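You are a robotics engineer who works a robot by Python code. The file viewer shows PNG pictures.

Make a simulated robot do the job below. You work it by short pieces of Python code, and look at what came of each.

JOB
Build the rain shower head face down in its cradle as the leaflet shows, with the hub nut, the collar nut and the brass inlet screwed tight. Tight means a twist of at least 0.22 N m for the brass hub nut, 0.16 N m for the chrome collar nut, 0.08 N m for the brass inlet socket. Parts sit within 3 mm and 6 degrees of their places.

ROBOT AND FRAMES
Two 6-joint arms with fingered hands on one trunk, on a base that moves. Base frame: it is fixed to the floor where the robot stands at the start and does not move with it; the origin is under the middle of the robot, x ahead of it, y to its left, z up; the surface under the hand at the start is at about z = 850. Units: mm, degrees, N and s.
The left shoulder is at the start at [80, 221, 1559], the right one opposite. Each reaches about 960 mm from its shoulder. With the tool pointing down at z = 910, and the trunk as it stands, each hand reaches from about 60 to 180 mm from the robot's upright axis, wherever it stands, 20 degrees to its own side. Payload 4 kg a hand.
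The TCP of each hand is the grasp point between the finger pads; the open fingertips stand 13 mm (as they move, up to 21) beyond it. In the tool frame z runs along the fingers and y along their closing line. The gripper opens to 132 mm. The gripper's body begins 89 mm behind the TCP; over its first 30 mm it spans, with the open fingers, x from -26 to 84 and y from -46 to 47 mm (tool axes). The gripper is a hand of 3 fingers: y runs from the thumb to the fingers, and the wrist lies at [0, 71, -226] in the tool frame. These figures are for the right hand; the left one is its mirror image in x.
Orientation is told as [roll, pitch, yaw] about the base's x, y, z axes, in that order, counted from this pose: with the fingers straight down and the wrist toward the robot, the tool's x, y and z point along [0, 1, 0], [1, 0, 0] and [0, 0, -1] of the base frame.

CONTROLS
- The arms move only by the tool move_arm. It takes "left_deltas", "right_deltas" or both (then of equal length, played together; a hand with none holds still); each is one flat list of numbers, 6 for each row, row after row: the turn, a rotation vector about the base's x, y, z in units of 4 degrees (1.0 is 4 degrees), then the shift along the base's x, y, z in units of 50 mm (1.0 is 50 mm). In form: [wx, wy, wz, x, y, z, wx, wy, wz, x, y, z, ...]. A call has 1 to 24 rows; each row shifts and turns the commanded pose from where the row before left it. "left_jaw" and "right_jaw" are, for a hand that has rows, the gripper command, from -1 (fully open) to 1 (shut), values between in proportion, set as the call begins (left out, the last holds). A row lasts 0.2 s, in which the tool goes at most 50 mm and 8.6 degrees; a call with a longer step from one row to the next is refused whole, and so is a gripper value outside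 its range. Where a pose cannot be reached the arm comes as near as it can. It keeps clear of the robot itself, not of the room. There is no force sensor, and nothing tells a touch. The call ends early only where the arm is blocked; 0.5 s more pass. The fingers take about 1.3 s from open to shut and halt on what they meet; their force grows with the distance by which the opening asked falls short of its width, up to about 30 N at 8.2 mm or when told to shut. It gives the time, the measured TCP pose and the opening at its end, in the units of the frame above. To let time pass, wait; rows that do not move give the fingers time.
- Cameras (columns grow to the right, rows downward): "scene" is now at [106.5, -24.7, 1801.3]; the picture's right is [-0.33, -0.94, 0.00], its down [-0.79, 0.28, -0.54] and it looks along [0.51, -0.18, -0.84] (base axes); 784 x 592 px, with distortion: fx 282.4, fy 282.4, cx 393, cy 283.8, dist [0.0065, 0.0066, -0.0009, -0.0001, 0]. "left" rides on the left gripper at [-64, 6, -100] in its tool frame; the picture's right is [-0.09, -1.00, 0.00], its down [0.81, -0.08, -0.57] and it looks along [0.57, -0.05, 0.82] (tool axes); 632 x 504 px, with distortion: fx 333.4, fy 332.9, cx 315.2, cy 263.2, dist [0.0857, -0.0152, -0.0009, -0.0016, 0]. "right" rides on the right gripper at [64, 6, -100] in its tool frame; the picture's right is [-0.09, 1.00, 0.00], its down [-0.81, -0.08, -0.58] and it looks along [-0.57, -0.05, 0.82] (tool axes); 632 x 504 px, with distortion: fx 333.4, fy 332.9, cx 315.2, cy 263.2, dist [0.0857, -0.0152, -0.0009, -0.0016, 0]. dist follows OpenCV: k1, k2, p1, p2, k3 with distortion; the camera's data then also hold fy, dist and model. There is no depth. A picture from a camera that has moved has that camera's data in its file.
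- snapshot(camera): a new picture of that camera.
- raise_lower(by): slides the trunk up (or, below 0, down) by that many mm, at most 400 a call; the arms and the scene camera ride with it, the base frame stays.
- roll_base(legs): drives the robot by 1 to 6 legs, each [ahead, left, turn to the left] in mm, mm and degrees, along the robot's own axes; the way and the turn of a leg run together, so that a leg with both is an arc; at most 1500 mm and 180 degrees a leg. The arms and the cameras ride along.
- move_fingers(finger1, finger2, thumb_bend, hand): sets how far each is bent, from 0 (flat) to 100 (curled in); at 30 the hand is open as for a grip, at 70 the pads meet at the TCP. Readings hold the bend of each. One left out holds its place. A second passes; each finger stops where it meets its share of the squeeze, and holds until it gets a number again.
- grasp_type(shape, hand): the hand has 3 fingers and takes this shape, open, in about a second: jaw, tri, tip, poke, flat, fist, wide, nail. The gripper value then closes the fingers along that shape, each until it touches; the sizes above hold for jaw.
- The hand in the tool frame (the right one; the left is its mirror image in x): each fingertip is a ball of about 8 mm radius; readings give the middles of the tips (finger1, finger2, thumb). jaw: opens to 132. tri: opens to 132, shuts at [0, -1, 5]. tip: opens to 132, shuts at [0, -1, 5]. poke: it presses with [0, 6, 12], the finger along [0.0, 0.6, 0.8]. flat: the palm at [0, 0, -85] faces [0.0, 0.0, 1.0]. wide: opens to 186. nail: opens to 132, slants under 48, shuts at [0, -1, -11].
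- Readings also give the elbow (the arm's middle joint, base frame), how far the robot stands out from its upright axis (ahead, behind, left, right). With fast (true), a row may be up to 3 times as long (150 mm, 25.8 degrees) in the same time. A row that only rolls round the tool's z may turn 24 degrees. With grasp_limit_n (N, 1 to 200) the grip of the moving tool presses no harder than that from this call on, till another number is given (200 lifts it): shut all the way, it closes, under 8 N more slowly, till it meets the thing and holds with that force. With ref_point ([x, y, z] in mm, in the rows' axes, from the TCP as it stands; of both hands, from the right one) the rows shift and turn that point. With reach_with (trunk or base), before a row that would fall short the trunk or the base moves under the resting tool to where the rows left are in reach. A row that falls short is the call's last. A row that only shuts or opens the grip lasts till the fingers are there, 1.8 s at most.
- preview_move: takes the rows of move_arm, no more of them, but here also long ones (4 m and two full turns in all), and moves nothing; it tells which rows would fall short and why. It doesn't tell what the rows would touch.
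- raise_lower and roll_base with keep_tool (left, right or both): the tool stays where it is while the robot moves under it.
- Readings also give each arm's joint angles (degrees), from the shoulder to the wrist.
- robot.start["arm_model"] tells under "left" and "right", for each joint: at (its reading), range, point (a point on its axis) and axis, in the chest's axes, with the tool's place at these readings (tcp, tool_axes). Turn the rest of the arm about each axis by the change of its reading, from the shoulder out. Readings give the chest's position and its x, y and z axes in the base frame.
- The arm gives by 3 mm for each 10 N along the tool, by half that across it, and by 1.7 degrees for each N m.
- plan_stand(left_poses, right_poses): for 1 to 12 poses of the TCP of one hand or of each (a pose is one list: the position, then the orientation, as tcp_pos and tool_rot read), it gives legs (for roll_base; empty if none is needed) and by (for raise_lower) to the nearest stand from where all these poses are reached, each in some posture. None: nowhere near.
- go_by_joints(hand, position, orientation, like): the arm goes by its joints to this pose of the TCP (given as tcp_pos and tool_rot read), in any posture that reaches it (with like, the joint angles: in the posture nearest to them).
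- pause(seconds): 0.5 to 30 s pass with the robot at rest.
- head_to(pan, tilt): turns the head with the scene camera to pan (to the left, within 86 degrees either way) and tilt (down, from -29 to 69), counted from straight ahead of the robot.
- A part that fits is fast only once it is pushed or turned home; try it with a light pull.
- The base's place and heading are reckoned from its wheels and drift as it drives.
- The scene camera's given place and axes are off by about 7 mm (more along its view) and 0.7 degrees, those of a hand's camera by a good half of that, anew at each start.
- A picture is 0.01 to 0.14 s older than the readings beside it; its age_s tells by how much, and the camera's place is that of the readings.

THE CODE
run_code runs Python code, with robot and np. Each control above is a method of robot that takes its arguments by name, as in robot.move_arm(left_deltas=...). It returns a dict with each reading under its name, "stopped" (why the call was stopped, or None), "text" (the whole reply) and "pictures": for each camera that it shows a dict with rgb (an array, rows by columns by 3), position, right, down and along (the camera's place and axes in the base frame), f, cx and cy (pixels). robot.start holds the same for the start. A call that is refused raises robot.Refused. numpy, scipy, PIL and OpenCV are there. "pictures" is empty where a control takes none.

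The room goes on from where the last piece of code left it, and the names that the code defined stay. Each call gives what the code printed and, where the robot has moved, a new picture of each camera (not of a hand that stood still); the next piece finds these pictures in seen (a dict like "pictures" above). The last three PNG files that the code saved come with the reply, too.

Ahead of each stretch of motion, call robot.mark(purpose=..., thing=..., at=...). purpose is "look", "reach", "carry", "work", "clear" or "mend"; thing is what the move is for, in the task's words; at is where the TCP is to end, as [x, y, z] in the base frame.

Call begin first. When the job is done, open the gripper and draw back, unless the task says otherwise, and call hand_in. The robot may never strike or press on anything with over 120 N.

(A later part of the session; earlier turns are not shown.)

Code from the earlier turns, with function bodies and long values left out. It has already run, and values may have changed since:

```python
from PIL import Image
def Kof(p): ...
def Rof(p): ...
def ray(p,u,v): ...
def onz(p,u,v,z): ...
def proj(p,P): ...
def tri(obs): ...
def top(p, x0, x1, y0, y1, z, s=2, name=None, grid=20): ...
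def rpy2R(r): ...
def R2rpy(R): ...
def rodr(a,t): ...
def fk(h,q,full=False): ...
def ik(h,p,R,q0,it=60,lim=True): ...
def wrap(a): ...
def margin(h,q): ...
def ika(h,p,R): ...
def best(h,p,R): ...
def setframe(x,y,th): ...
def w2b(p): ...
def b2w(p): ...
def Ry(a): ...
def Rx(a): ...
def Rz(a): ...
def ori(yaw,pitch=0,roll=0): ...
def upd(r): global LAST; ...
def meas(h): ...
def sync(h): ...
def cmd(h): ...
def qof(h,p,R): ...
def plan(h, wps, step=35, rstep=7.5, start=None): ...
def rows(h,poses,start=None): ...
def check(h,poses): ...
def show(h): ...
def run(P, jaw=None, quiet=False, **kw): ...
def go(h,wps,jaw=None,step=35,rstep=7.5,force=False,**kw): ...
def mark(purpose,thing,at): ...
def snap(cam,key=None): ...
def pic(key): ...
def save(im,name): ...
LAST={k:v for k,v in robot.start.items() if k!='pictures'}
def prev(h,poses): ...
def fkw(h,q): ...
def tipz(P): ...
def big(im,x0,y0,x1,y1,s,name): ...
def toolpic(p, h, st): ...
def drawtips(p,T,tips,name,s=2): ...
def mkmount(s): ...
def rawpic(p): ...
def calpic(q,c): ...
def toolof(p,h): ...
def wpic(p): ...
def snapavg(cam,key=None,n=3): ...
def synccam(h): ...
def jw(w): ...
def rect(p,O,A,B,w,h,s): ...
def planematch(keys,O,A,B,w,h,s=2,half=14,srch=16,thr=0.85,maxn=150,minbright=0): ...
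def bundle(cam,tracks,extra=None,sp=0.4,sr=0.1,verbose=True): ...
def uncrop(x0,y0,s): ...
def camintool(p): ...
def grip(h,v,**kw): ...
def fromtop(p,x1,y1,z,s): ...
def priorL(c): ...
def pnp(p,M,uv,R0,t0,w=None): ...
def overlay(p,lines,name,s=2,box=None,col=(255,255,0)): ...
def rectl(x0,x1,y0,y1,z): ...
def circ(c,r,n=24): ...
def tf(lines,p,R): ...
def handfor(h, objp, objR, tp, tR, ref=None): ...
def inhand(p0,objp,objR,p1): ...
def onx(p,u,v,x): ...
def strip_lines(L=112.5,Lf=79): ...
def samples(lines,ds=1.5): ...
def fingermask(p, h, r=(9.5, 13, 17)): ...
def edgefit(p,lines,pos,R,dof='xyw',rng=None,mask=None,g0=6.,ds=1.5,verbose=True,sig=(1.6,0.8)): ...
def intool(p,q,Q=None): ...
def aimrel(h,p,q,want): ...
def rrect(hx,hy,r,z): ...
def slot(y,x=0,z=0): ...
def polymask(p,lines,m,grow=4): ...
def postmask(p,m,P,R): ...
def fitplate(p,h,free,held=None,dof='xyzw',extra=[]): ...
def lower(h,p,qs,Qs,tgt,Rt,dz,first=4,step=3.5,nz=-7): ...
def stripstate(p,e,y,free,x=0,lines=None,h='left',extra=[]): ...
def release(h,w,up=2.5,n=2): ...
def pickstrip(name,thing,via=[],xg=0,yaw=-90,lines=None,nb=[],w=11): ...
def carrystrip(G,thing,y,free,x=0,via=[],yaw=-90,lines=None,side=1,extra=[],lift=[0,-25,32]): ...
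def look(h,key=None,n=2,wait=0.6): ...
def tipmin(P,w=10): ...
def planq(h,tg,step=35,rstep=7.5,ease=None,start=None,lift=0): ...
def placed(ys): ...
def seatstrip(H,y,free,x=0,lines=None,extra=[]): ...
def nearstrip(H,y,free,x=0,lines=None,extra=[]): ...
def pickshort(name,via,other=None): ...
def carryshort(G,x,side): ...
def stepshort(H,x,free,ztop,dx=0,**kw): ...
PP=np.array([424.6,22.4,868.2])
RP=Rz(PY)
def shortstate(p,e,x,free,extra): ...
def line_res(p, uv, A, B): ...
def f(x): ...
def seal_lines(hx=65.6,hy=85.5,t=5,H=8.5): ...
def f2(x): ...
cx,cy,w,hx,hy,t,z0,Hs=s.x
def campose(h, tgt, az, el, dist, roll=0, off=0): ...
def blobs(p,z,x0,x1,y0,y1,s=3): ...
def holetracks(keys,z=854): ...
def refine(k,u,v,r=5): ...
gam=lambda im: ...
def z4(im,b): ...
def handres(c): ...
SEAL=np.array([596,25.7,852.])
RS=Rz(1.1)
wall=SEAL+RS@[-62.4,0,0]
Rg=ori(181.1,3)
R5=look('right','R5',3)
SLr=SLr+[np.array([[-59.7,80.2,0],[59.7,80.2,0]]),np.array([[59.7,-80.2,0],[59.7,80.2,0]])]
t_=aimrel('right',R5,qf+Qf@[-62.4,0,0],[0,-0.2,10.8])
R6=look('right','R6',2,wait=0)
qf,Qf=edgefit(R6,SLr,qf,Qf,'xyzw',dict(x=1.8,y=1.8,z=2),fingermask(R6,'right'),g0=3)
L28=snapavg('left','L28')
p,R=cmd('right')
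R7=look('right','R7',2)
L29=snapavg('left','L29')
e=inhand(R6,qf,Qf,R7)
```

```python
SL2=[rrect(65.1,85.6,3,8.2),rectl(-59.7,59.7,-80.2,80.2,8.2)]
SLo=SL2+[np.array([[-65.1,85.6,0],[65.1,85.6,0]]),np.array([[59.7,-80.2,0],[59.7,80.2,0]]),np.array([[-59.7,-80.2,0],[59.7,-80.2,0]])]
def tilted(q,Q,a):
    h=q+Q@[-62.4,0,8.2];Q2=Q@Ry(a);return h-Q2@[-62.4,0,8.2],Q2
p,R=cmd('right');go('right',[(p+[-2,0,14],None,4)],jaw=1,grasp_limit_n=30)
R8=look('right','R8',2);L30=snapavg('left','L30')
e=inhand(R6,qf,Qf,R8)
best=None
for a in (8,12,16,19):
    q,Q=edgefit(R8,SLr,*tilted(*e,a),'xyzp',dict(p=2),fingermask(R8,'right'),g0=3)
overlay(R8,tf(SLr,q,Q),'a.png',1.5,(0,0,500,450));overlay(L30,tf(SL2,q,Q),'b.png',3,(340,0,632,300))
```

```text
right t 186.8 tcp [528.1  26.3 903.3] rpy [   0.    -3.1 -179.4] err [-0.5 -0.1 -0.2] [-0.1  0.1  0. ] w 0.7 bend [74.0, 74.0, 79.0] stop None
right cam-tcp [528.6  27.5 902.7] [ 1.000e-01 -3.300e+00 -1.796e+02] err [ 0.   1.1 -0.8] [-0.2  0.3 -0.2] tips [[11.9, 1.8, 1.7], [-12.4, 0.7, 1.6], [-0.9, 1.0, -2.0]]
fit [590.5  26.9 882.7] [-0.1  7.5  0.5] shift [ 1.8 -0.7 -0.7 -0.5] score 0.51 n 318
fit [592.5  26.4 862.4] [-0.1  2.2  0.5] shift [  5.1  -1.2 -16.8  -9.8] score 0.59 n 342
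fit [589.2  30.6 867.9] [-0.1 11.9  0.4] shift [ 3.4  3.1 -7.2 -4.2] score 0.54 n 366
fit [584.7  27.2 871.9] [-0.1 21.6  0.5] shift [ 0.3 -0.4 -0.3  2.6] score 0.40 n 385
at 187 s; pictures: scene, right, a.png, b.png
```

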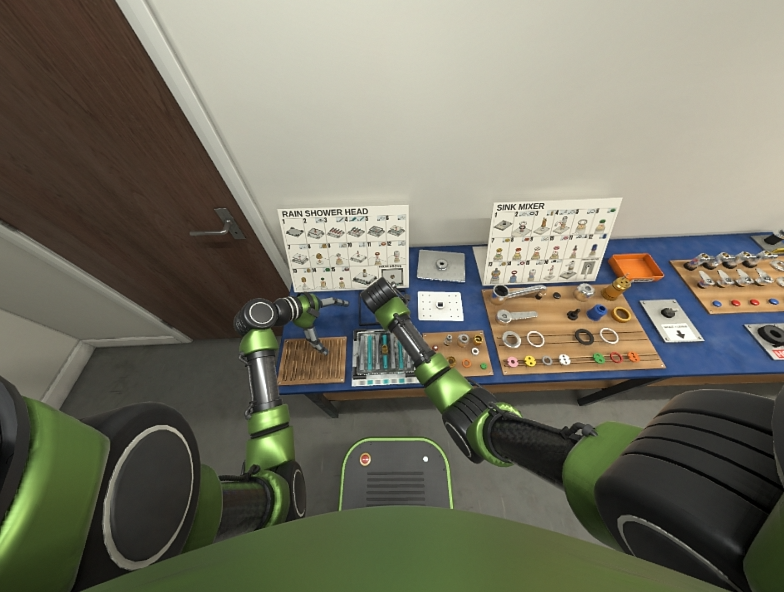

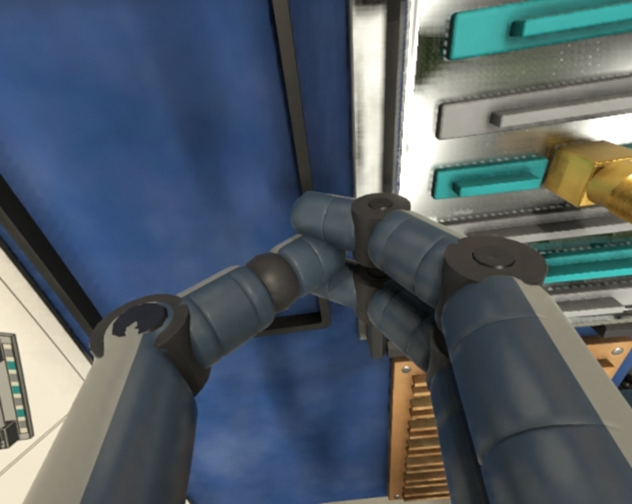

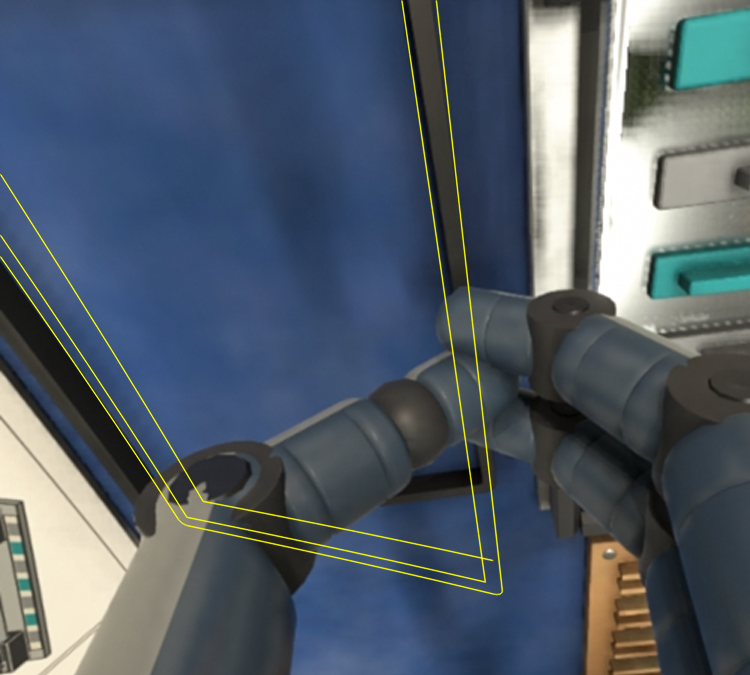

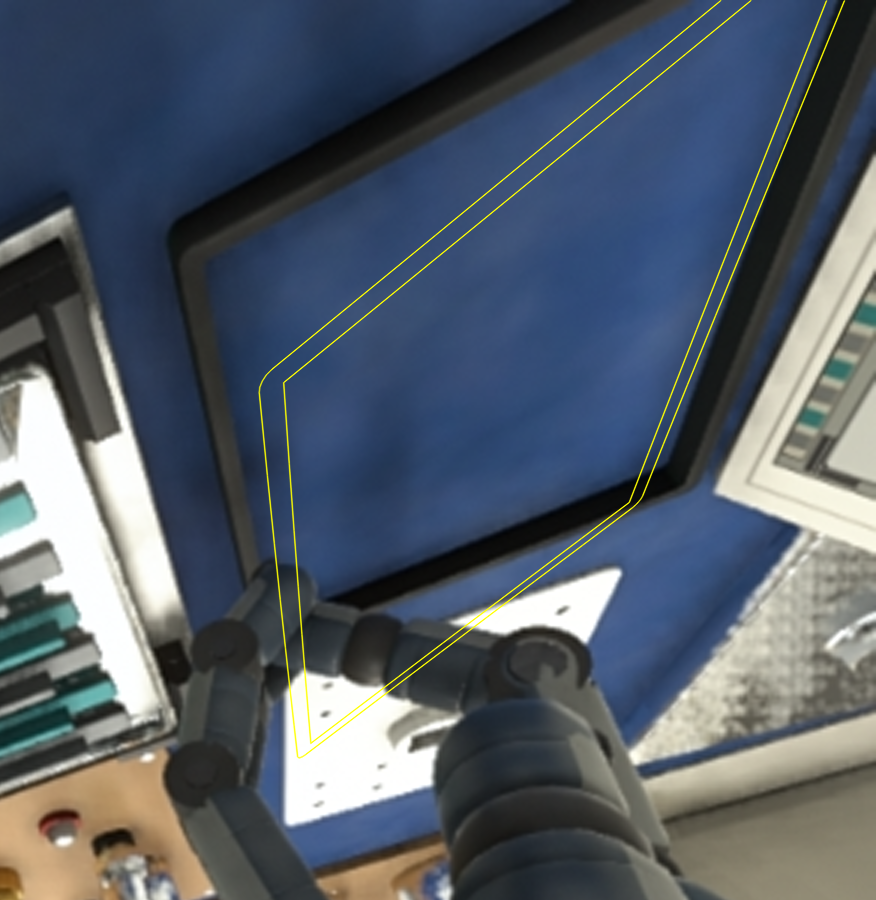

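```python
mark('mend','seal frame',[533,26,856])
p,R=cmd('right');go('right',[(p+[3,0,4],None,4)],jaw=jw(60),quiet=True)
r=upd(robot.grasp_type(shape='nail',hand='right'));print(r['right_fingertips'],r['right_gripper_width'],r['right_bend'])
p,R=cmd('right');go('right',[(p+[0,0,-20],ori(180.6),5)],jaw=jw(16),grasp_limit_n=8)
R9=look('right','R9',3);L31=snapavg('left','L31',4);show('right')
qf,Qf=edgefit(R9,SLr,np.array([594,28,853.]),Rz(0.6),'xyzw',dict(x=3,y=3,z=2,w=2),fingermask(R9,'right'),g0=3)
T=camintool(R9);drawtips(R9,T,R9['tips'],'a.png',4);save(gam(np.array(Image.open('a.png'))[600:1400,600:2000]),'a.png')
big(gam(L31['rgb']),370,170,550,300,6,'b.png')
```

```text
[[12.5, 73.2, 4.5], [-11.9, 73.0, 4.7], [0.5, -74.9, 3.3]] 130.5 [31.0, 31.0, 30.0]
right t 190.7 tcp [532.1  28.6 887.4] rpy [-2.000e-01  1.000e-01 -1.795e+02] err [ 0.6  2.2 -0.1] [ 0.2 -0.1 -0.1] w 40.3 bend [62.0, 61.0, 48.0] stop None
right cam-tcp [531.7  27.7 887.3] [  -0.3    0.  -179.6] err [ 0.2  1.3 -0.2] [ 0.3 -0.  -0.2] tips [[11.2, 16.0, -11.4], [-11.4, 16.1, -11.6], [0.3, -17.4, -12.8]]
right t 191.6 tcp [532.3  28.6 887.5] rpy [-2.000e-01  1.000e-01 -1.795e+02] err [ 0.7  2.2 -0. ] [ 0.2 -0.1 -0.1] w 17.4 bend [71.0, 71.0, 50.0] stop None
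fit [591.2  25.  854. ] [0.  0.  1.7] shift [-2.8 -3.   1.   1.1] score 0.75 n 429
at 192 s; pictures: scene, right, a.png, b.png
```

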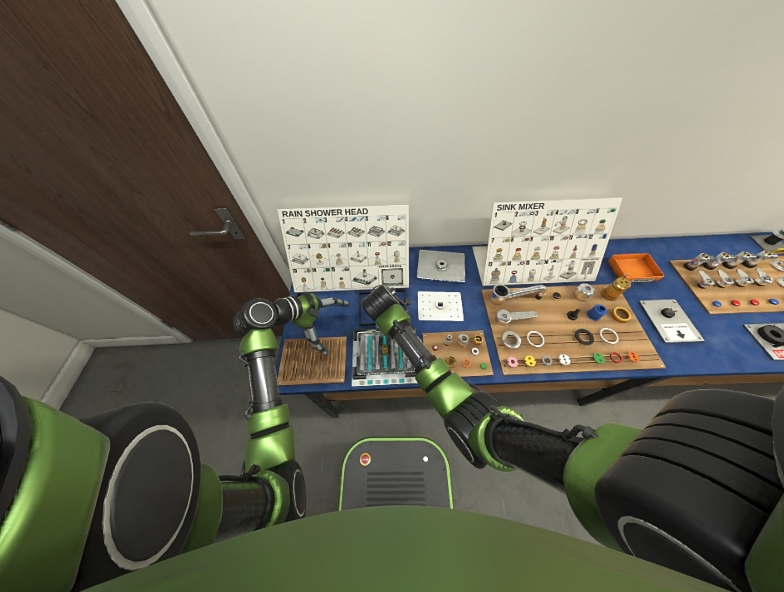

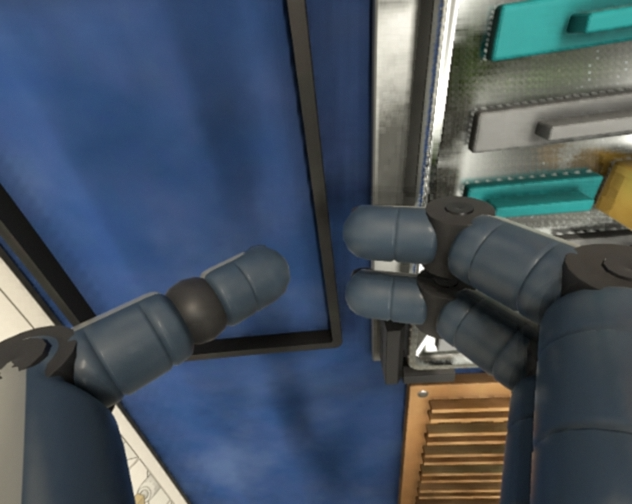

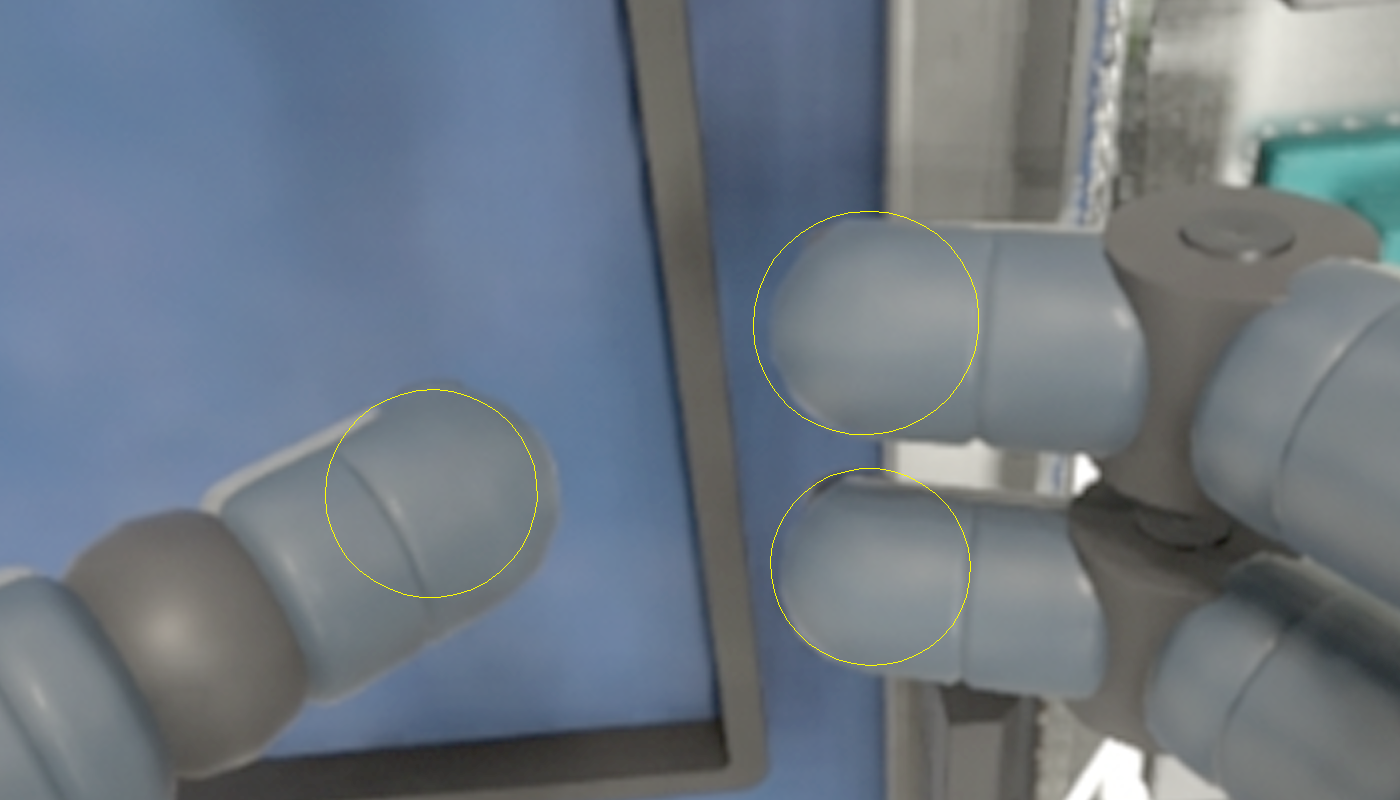

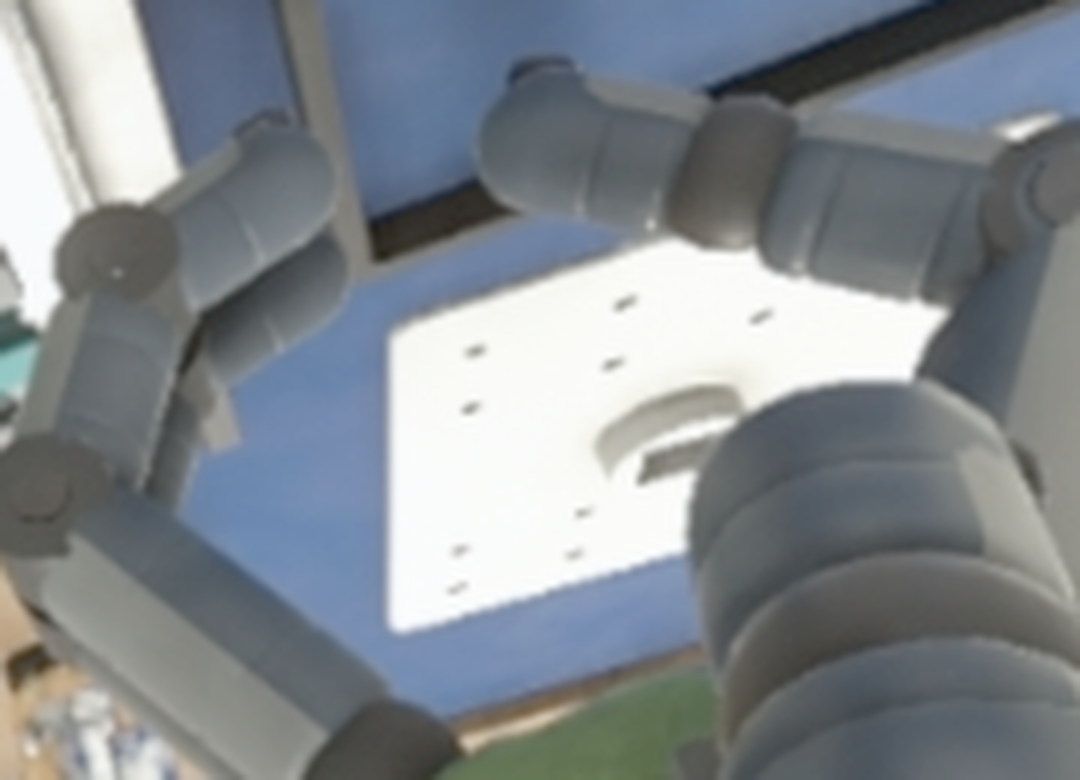

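```python
SEAL=np.array([592.5,24.5,852.5]);RS=Rz(1.9)
gR=np.array([-62.4,-28,0]);gL=np.array([24,82.9,0])
wR=SEAL+RS@gR;wL=SEAL+RS@gL
mark('mend','seal frame',wR+[0,0,11])
p,R=cmd('right');go('right',[(wR+[4,5,58],None,15)],quiet=True)
upd(robot.grasp_type(shape='jaw',hand='right'))
RgR=ori(181.9,2);RgL=Rx(2)@ori(91.9)
PL=planq('left',(wL+[0,0,62],RgL),25,7);PL+=plan('left',[(wL+[0,0,28],RgL,12)],start=PL[-1])
p,R=cmd('right');PR=[(p,R)]*4+plan('right',[(wR+[1,0,28],RgR,6)])
check('left',PL);check('right',PR);print(tipmin(PL,132))
run({'left':PL,'right':PR},{'left':1-2*12/186.,'right':jw(12)},grasp_limit_n=200)
R10=look('right','R10',2);L32=look('left','L32',2,wait=0)
```

```text
left rows 13 min margin 27 max joint step 5 end q [-4, 24, 62, 38, -82, 93] 
right rows 10 min margin 23 max joint step 1 end q [-30, 10, 82, -19, -58, -149] 
[932, 921, 912, 906, 901, 899, 898, 898, 900, 899, 888, 877, 865]
left t 196.7 tcp [611.9 108.  883.9] rpy [ 0.  -2.1 91.7] err [-1.8 -0.2  3.4] [ 0.1  0.1 -0.2] w 11.4 bend [66.0, 67.0, 67.0] stop None
right t 196.7 tcp [533.2  -4.9 880.5] rpy [   0.    -2.1 -177.8] err [1.1 0.6 0. ] [-0.1  0.1  0.3] w 12.1 bend [67.0, 67.0, 67.0] stop None
right cam-tcp [534.4  -5.4 880.7] [-1.00e-01 -2.00e+00 -1.78e+02] err [2.4 0.2 0.2] [0.1 0.  0.1] tips [[11.4, 13.8, 5.3], [-12.4, 14.8, 4.4], [0.4, -14.4, 4.3]]
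left cam-tcp [611.9 107.9 883.1] [-0.1 -2.1 91.9] err [-1.8 -0.2  2.6] [ 0.1  0.  -0. ] tips [[-12.2, 14.3, 4.7], [12.2, 14.4, 5.0], [-0.1, -14.7, 3.3]]
at 197 s; pictures: scene, right, left
```

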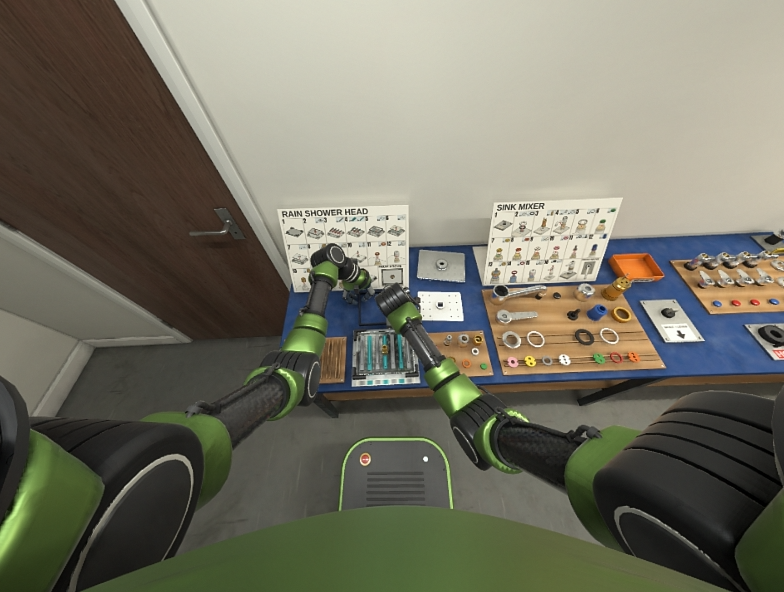

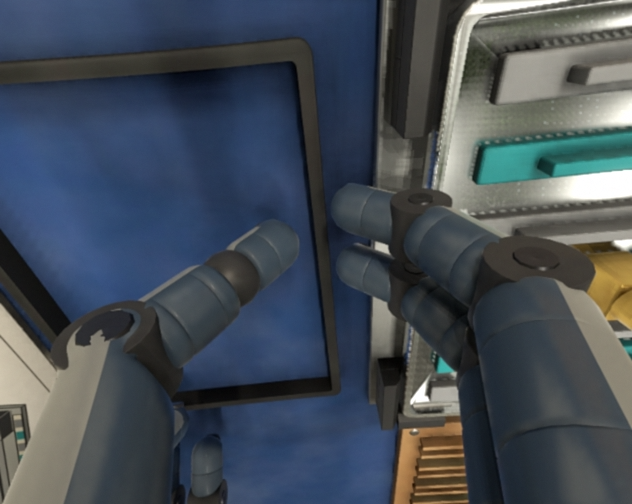

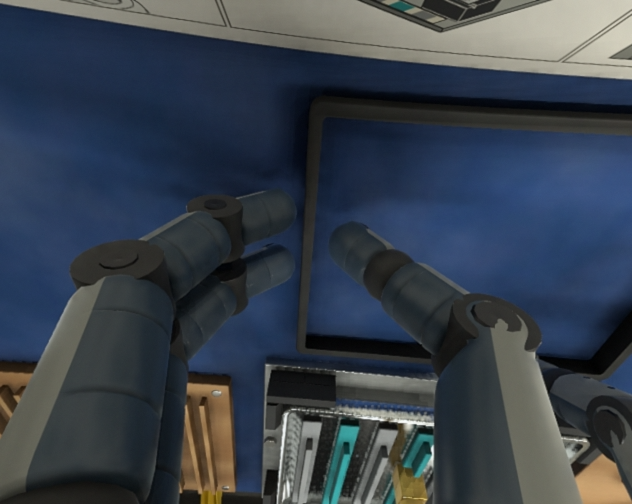

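```python
SLl=SL2+[np.array([[-59.7,-80.2,0],[-59.7,80.2,0]]),np.array([[-59.7,-80.2,0],[59.7,-80.2,0]])]
SLr=SL2+[np.array([[-59.7,80.2,0],[59.7,80.2,0]]),np.array([[59.7,-80.2,0],[59.7,80.2,0]])]
qR,QR=edgefit(R10,SLr,SEAL,RS,'xyzw',dict(x=3,y=3,z=3,w=1),fingermask(R10,'right'),g0=3)
qL,QL=edgefit(L32,SLl,SEAL,RS,'xyzw',dict(x=3,y=3,z=3,w=1),fingermask(L32,'left'),g0=3)
print(intool(R10,qR+QR@gR),intool(L32,qL+QL@gL))
save(np.hstack([overlay(R10,tf(SLr,qR,QR),None,1.6,(0,0,420,440)),overlay(L32,tf(SLl,qL,QL),None,1.6,(212,0,632,440))]),'a.png')
```

```text
fit [593.1  25.1 853.3] [0.  0.  1.8] shift [ 0.6  0.6  0.8 -0.1] score 0.74 n 568
fit [594.6  27.1 851.7] [0.  0.  2.6] shift [ 2.1  2.6 -0.8  0.7] score 0.68 n 479
[-0.57835562  1.80469684 27.4942805 ] [-2.95170109  1.80288809 31.47000088]
at 197 s; pictures: a.png
```

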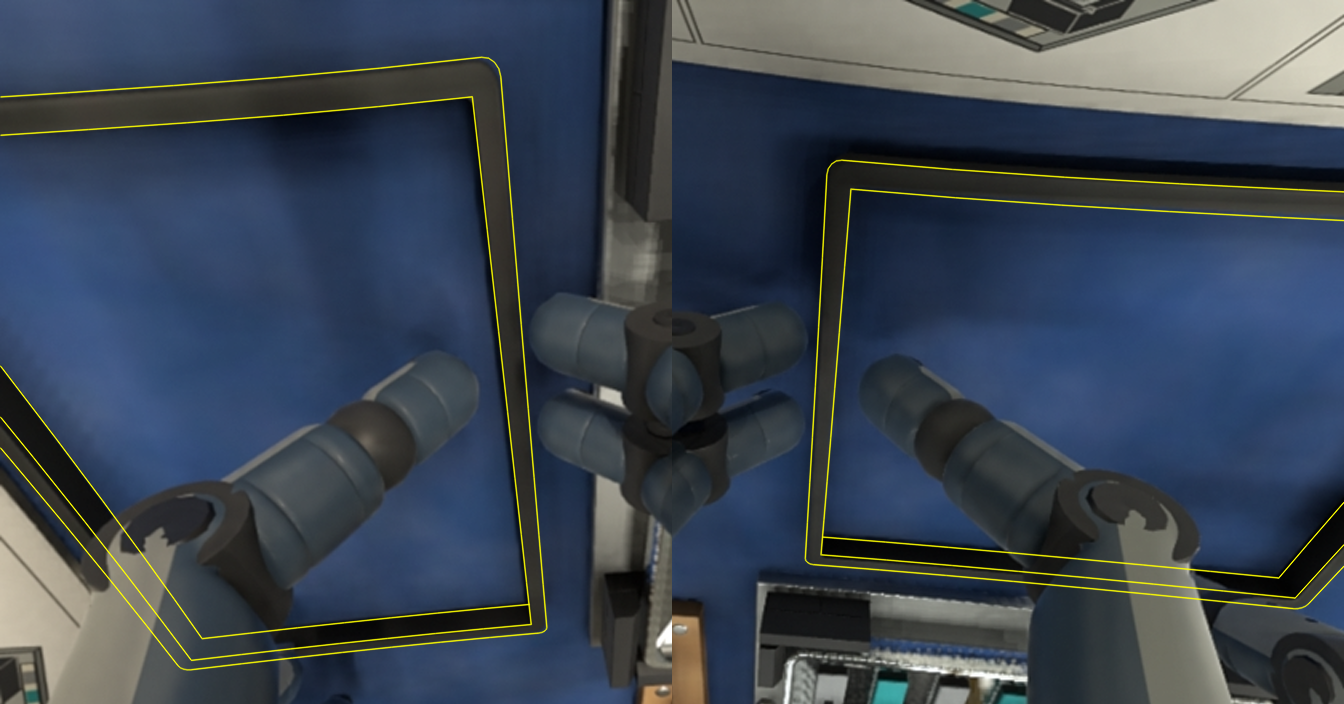

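```python
tR=aimrel('right',R10,qR+QR@gR,[0,-0.2,8.8]);tL=aimrel('left',L32,qL+QL@gL,[-1.5,0,10.0])
pr,Rr=cmd('right');pl_,Rl_=cmd('left');Rl_=Rz(0.6)@Rl_
PR=plan('right',[(np.r_[tR[:2],tR[2]+9],Rr,5),(tR,None,3)]);PL=plan('left',[(np.r_[tL[:2],tL[2]+9],Rl_,7),(tL,None,3)])
run({'left':PL,'right':PR})
run({'left':[cmd('left')],'right':[cmd('right')]},{'left':1,'right':1},grasp_limit_n=8)
R11=look('right','R11',2);L33=look('left','L33',2,wait=0);print(LAST['left_gripper_width'],LAST['right_gripper_width'])
qR,QR=edgefit(R11,SLr,qR,QR,'xyzw',dict(x=1.8,y=1.8,z=2),fingermask(R11,'right'),g0=3)
qL,QL=edgefit(L33,SLl,qL,QL,'xyzw',dict(x=1.8,y=1.8,z=2),fingermask(L33,'left'),g0=3)
print(intool(R11,qR+QR@gR),intool(L33,qL+QL@gL))
```

```text
left t 198.8 tcp [610.1 110.8 865.1] rpy [-0.1 -1.9 92.4] err [-5.   0.1  6. ] [-0.1 -0.  -0.1] w 11.5 bend [66.0, 67.0, 66.0] stop None
right t 198.8 tcp [531.1  -2.9 865. ] rpy [  -0.3   -2.  -178. ] err [1.7 2.1 3.1] [0.2 0.  0.1] w 10.9 bend [67.0, 68.0, 67.0] stop None
left t 199.8 tcp [609.9 110.5 864.7] rpy [ 0.  -1.9 92.4] err [-5.2 -0.3  5.6] [-0.1  0.1 -0.1] w 1.0 bend [70.0, 70.0, 71.0] stop None
right t 199.8 tcp [531.8  -3.5 864. ] rpy [-1.000e-01 -1.800e+00 -1.779e+02] err [2.4 1.5 2.1] [ 0.  -0.2  0.2] w 2.6 bend [70.0, 70.0, 69.0] stop None
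right cam-tcp [531.3  -4.3 865.2] [  -0.    -1.8 -177.9] err [1.9 0.7 3.3] [-0.  -0.2  0.2] tips [[12.1, 8.3, 4.2], [-12.2, 8.4, 5.2], [-0.1, -10.6, 4.1]]
left cam-tcp [610.1 109.2 865. ] [-0.  -1.9 92.4] err [-5.1 -1.5  5.9] [-0.1  0.  -0.1] tips [[-11.4, 8.1, 4.1], [11.9, 7.9, 4.4], [-0.1, -9.2, 4.3]]
1.1 2.6
fit [593.3  25.1 853.7] [0.  0.  2.2] shift [0.1 0.  0.4 0.4] score 0.73 n 465
fit [594.3  26.1 853.2] [0.  0.  2.8] shift [-0.2 -1.   1.5  0.3] score 0.64 n 401
[ 0.94827116 -1.03768987 11.52127947] [-4.16998503  0.24741191 11.81854653]
at 200 s; pictures: scene, right, left
```

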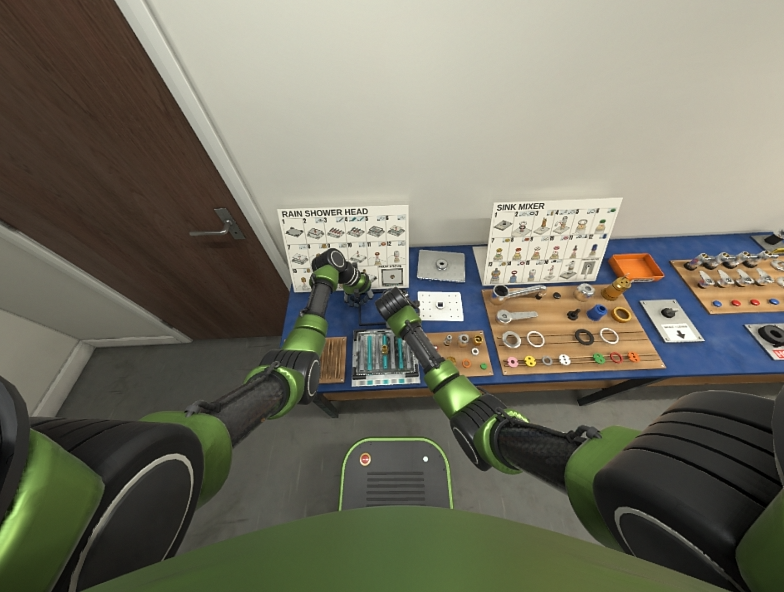

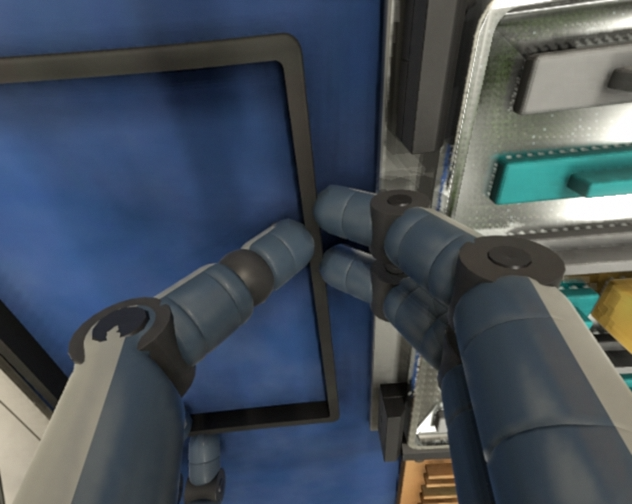

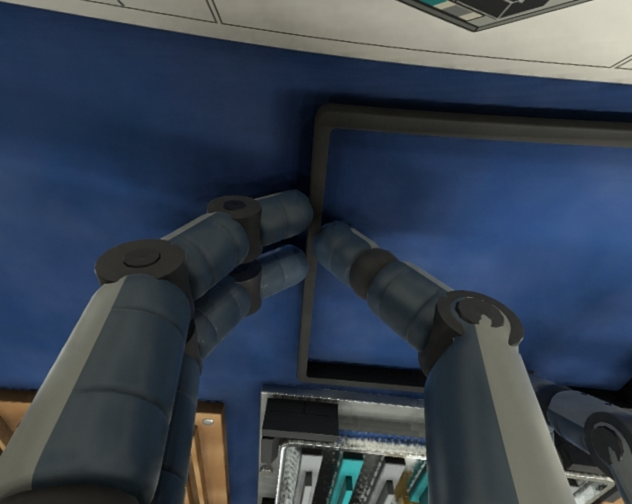

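```python
def both(moves,step=20,rstep=3,centre=None):
    # moves: list of (shift, yaw, step), each counted from the start; the two hands move as one body
    P={}
    for h in ('left','right'):
        p0,R0=cmd(h);c=np.array(centre if centre is not None else p0,float);out=[];last=(np.zeros(3),0)
        for d,w,st in moves:
            d=np.array(d,float);n=max(1,int(np.ceil(np.linalg.norm(d-last[0])/st-1e-6)),int(np.ceil(abs(w-last[1])/rstep)))
            for i in range(1,n+1):
                dd=last[0]+(d-last[0])*i/n;ww=last[1]+(w-last[1])*i/n
                out.append((c+Rz(ww)@(p0-c)+dd,Rz(ww)@R0))
            last=(d,w)
        P[h]=out;assert check(h,out)>2
    return run(P)
mark('carry','seal frame',slot(-28,-62,17))
both([([0,0,6],0,2),([0,0,24],0,5)])
R12=look('right','R12',2);L34=look('left','L34',2,wait=0)
def fitseal(pR,eR,pL,eL,name='a.png',rng=dict(x=1.2,y=1.2,z=1)):
    a=edgefit(pR,SLr,*eR,'xyzrpw',rng,fingermask(pR,'right'),g0=3);b=edgefit(pL,SLl,*eL,'xyzrpw',rng,fingermask(pL,'left'),g0=3)
    print(intool(pR,a[0]+a[1]@gR).round(1),intool(pL,b[0]+b[1]@gL).round(1),LAST['right_gripper_width'],LAST['left_gripper_width'])
    save(np.hstack([overlay(pR,tf(SLr,*a),None,1.6,(0,0,420,440)),overlay(pL,tf(SLl,*b),None,1.6,(212,0,632,440))]),name)
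    return a,b
eR,eL=fitseal(R12,inhand(R11,qR,QR,R12),L34,inhand(L33,qL,QL,L34))
```

```text
left rows 7 min margin 32 max joint step 1 end q [-4, 24, 63, 38, -83, 94] 
right rows 7 min margin 23 max joint step 1 end q [-30, 10, 83, -19, -60, -149] 
left t 202.6 tcp [611.3 109.9 888.4] rpy [ 0.  -2.1 92.4] err [-3.8 -0.8  5.3] [ 0.1  0.1 -0.1] w 1.2 bend [70.0, 70.0, 69.0] stop None
right t 202.6 tcp [531.3  -3.3 885.3] rpy [   0.    -2.1 -178. ] err [ 1.9  1.7 -0.6] [-0.1  0.1  0.1] w 1.9 bend [70.0, 70.0, 69.0] stop None
right cam-tcp [530.   -2.8 885.8] [  -0.    -2.  -177.8] err [ 0.6  2.2 -0.1] [-0.   0.   0.3] tips [[12.1, 8.3, 4.2], [-12.2, 8.4, 5.2], [-0.1, -10.6, 4.1]]
left cam-tcp [611.8 110.1 887.3] [ 0.  -2.1 92.3] err [-3.3 -0.6  4.2] [ 0.1  0.1 -0.2] tips [[-11.4, 8.1, 4.1], [11.9, 7.9, 4.4], [-0.1, -9.2, 4.3]]
fit [592.   25.5 874.4] [ 1.9 -0.4  0.8] shift [ 0.1 -1.2  0.3  2.  -0.5 -1.5] score 0.75 n 467
fit [596.   27.7 875.7] [ 1.6 -0.8  1.4] shift [-0.   0.7  0.5  1.5 -0.8 -1.3] score 0.69 n 392
[ 0.5 -0.4 12.8] [-6.1  0.5  8.8] 2.1 1.2
at 203 s; pictures: scene, right, left, a.png
```

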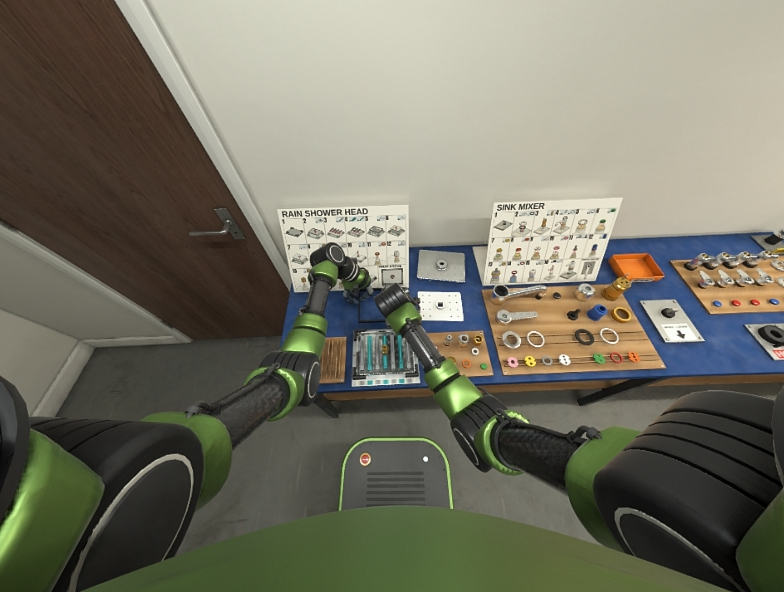

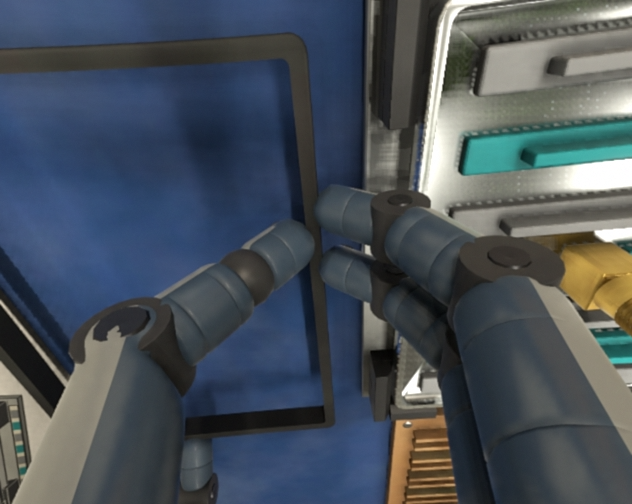

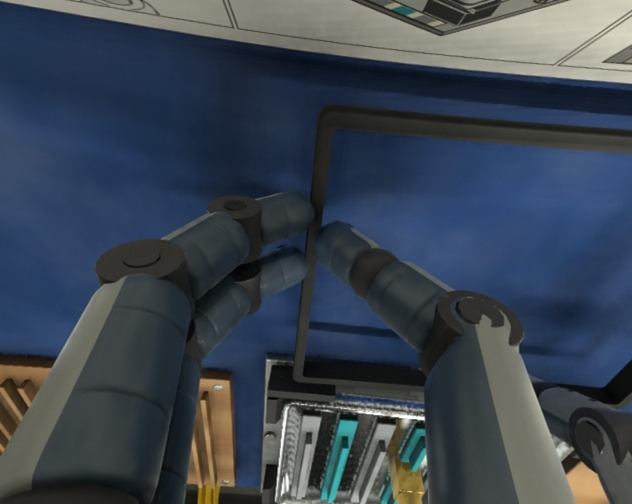

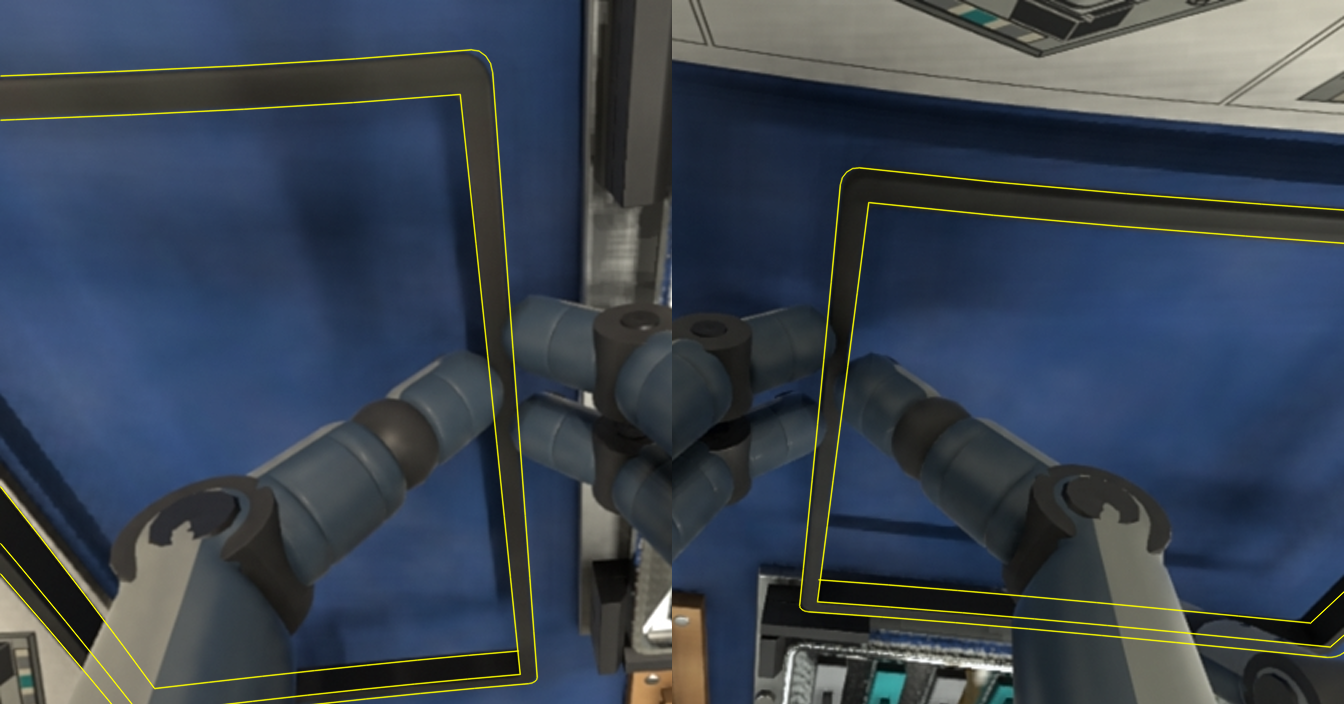

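```python
import inspect
for h in ('left','right'):
    print(h,cmd(h)[0].round(1)); show(h)
print(eR[0].round(1),eL[0].round(1),PP,gR,gL)
from scipy.spatial.transform import Rotation as Rot
for e in (eR,eL): print(Rot.from_matrix(e[1]).as_euler('xyz',degrees=True).round(2))
print(Rot.from_matrix(RP).as_euler('xyz',degrees=True).round(2))
def bothposes(moves,rstep=3,centre=None):
    P={}
    for h in ('left','right'):
        p0,R0=cmd(h);c=np.array(centre if centre is not None else p0,float);out=[];last=(np.zeros(3),0)
        for d,w,st in moves:
            d=np.array(d,float);n=max(1,int(np.ceil(np.linalg.norm(d-last[0])/st-1e-6)),int(np.ceil(abs(w-last[1])/rstep)))
            for i in range(1,n+1):
                dd=last[0]+(d-last[0])*i/n;ww=last[1]+(w-last[1])*i/n
                out.append((c+Rz(ww)@(p0-c)+dd,Rz(ww)@R0))
            last=(d,w)
        P[h]=out
    return P
P=bothposes([((-15,0,30),0,15),((-50,-1,48),0,22),((-135,-3,48),0,25),((-165,-4,42),0,16),((-169,-4,30),0,10)])
for h in P:
    print(h,len(P[h]),[round(margin(h,qof(h,*x)),0) for x in P[h]])
p=look('right','tmp',wait=0);save(np.hstack([look('left','tmpl',wait=0)['rgb'],p['rgb']]),'a.png')
```

```text
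left [615.1 110.8 883.1]
left t 203.2 tcp [611.4 109.4 888.5] rpy [ 0.  -2.1 92.4] err [-3.7 -1.3  5.4] [ 0.1  0.1 -0.1] w 1.2 bend [70.0, 70.0, 69.0] stop None
right [529.4  -5.  885.9]
right t 203.2 tcp [531.3  -3.4 885.3] rpy [   0.    -2.1 -178. ] err [ 1.9  1.6 -0.6] [-0.1  0.1  0.1] w 2.1 bend [70.0, 70.0, 69.0] stop None
[592.   25.5 874.4] [596.   27.7 875.7] [424.6  22.4 868.2] [-62.4 -28.    0. ] [24.  82.9  0. ]
[ 1.94 -0.43  0.78]
[ 1.64 -0.8   1.41]
[0.   0.   1.15]
left 13 [np.float64(30.0), np.float64(29.0), np.float64(27.0), np.float64(25.0), np.float64(23.0), np.float64(22.0), np.float64(22.0), np.float64(21.0), np.float64(21.0), np.float64(22.0), np.float64(22.0), np.float64(23.0), np.float64(24.0)]
right 13 [np.float64(23.0), np.float64(23.0), np.float64(22.0), np.float64(23.0), np.float64(23.0), np.float64(25.0), np.float64(26.0), np.float64(28.0), np.float64(30.0), np.float64(32.0), np.float64(34.0), np.float64(34.0), np.float64(35.0)]
right cam-tcp [530.   -2.8 885.8] [  -0.    -2.  -177.8] err [ 0.6  2.2 -0.1] [-0.   0.   0.3] tips [[12.1, 8.3, 4.2], [-12.2, 8.4, 5.2], [-0.1, -10.6, 4.1]]
left cam-tcp [611.8 110.1 887.3] [ 0.  -2.1 92.3] err [-3.3 -0.6  4.2] [ 0.1  0.1 -0.2] tips [[-11.4, 8.1, 4.1], [11.9, 7.9, 4.4], [-0.1, -9.2, 4.3]]
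at 203 s; pictures: a.png
```

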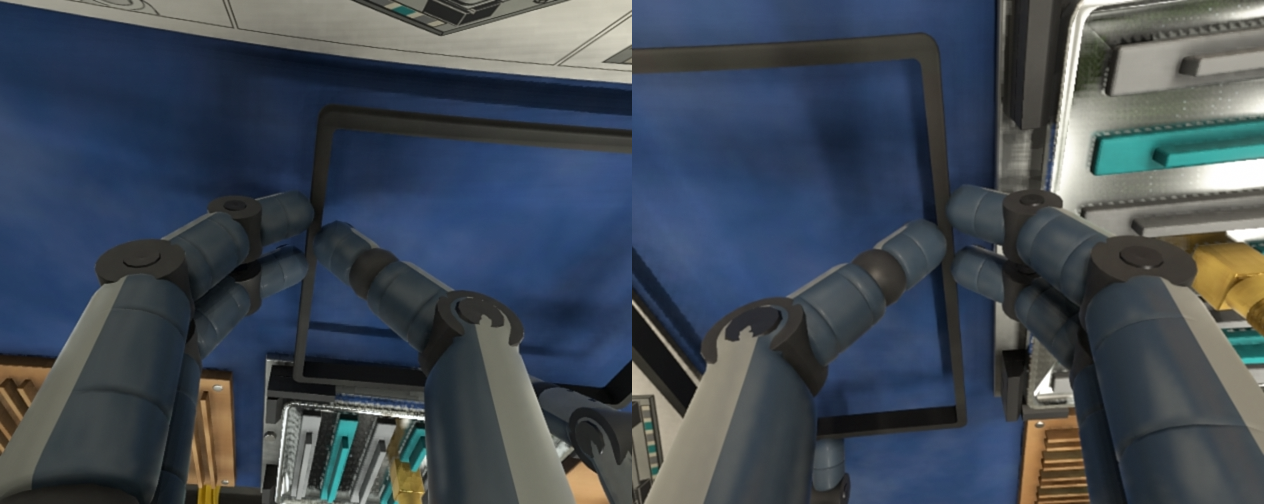

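```python
mark('carry','black seal frame',[362,-6,885])
both([((-12,0,28),0,15),((-45,-1,48),0,20),((-135,-3,48),0,23),((-162,-4,38),0,15),((-169,-4,18),0,11)])
pR=look('right','R13');pL=look('left','L35',wait=0)
eR1=inhand(pic('R12'),eR[0],eR[1],pR);eL1=inhand(pic('L34'),eL[0],eL[1],pL)
eR1,eL1=fitseal(pR,eR1,pL,eL1)
save(np.hstack([pL['rgb'],pR['rgb']]),'b.png')
```

```text
left rows 13 min margin 21 max joint step 6 end q [-7, -4, 102, 37, -90, 103] 
right rows 13 min margin 22 max joint step 4 end q [-45, -12, 110, -26, -70, -136] 
left t 206.4 tcp [441.9 106.9 906. ] rpy [ 0.1 -2.  92.3] err [-4.2  0.2  4.9] [-0.   0.2 -0.2] w 1.2 bend [70.0, 70.0, 69.0] stop None
right t 206.4 tcp [358.8  -6.7 904.2] rpy [-1.000e-01 -2.100e+00 -1.779e+02] err [-1.5  2.3  0.3] [0.  0.1 0.2] w 2.1 bend [70.0, 70.0, 69.0] stop None
right cam-tcp [360.3  -6.9 902.9] [-1.000e-01 -2.000e+00 -1.779e+02] err [-0.1  2.1 -1. ] [0.  0.  0.2] tips [[12.1, 8.3, 4.2], [-12.2, 8.4, 5.2], [-0.1, -10.6, 4.1]]
left cam-tcp [443.8 105.9 904.9] [ 0.  -1.9 92.3] err [-2.3 -0.9  3.8] [-0.1  0.1 -0.2] tips [[-11.4, 8.1, 4.1], [11.9, 7.9, 4.4], [0.6, -9.2, 3.5]]
fit [422.3  22.  891.4] [1.5 0.1 0.8] shift [ 0.   0.7 -0.1 -0.5  0.5  0.1] score 0.78 n 458
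fit [427.9  22.9 893.8] [ 1.9 -0.8  1.3] shift [-0.1 -0.6  0.2  0.4 -0.1 -0.1] score 0.77 n 405
[-0.  -0.5 12.2] [-6.1 -0.2  7.9] 2.1 1.2
at 207 s; pictures: scene, right, left, a.png, b.png
```

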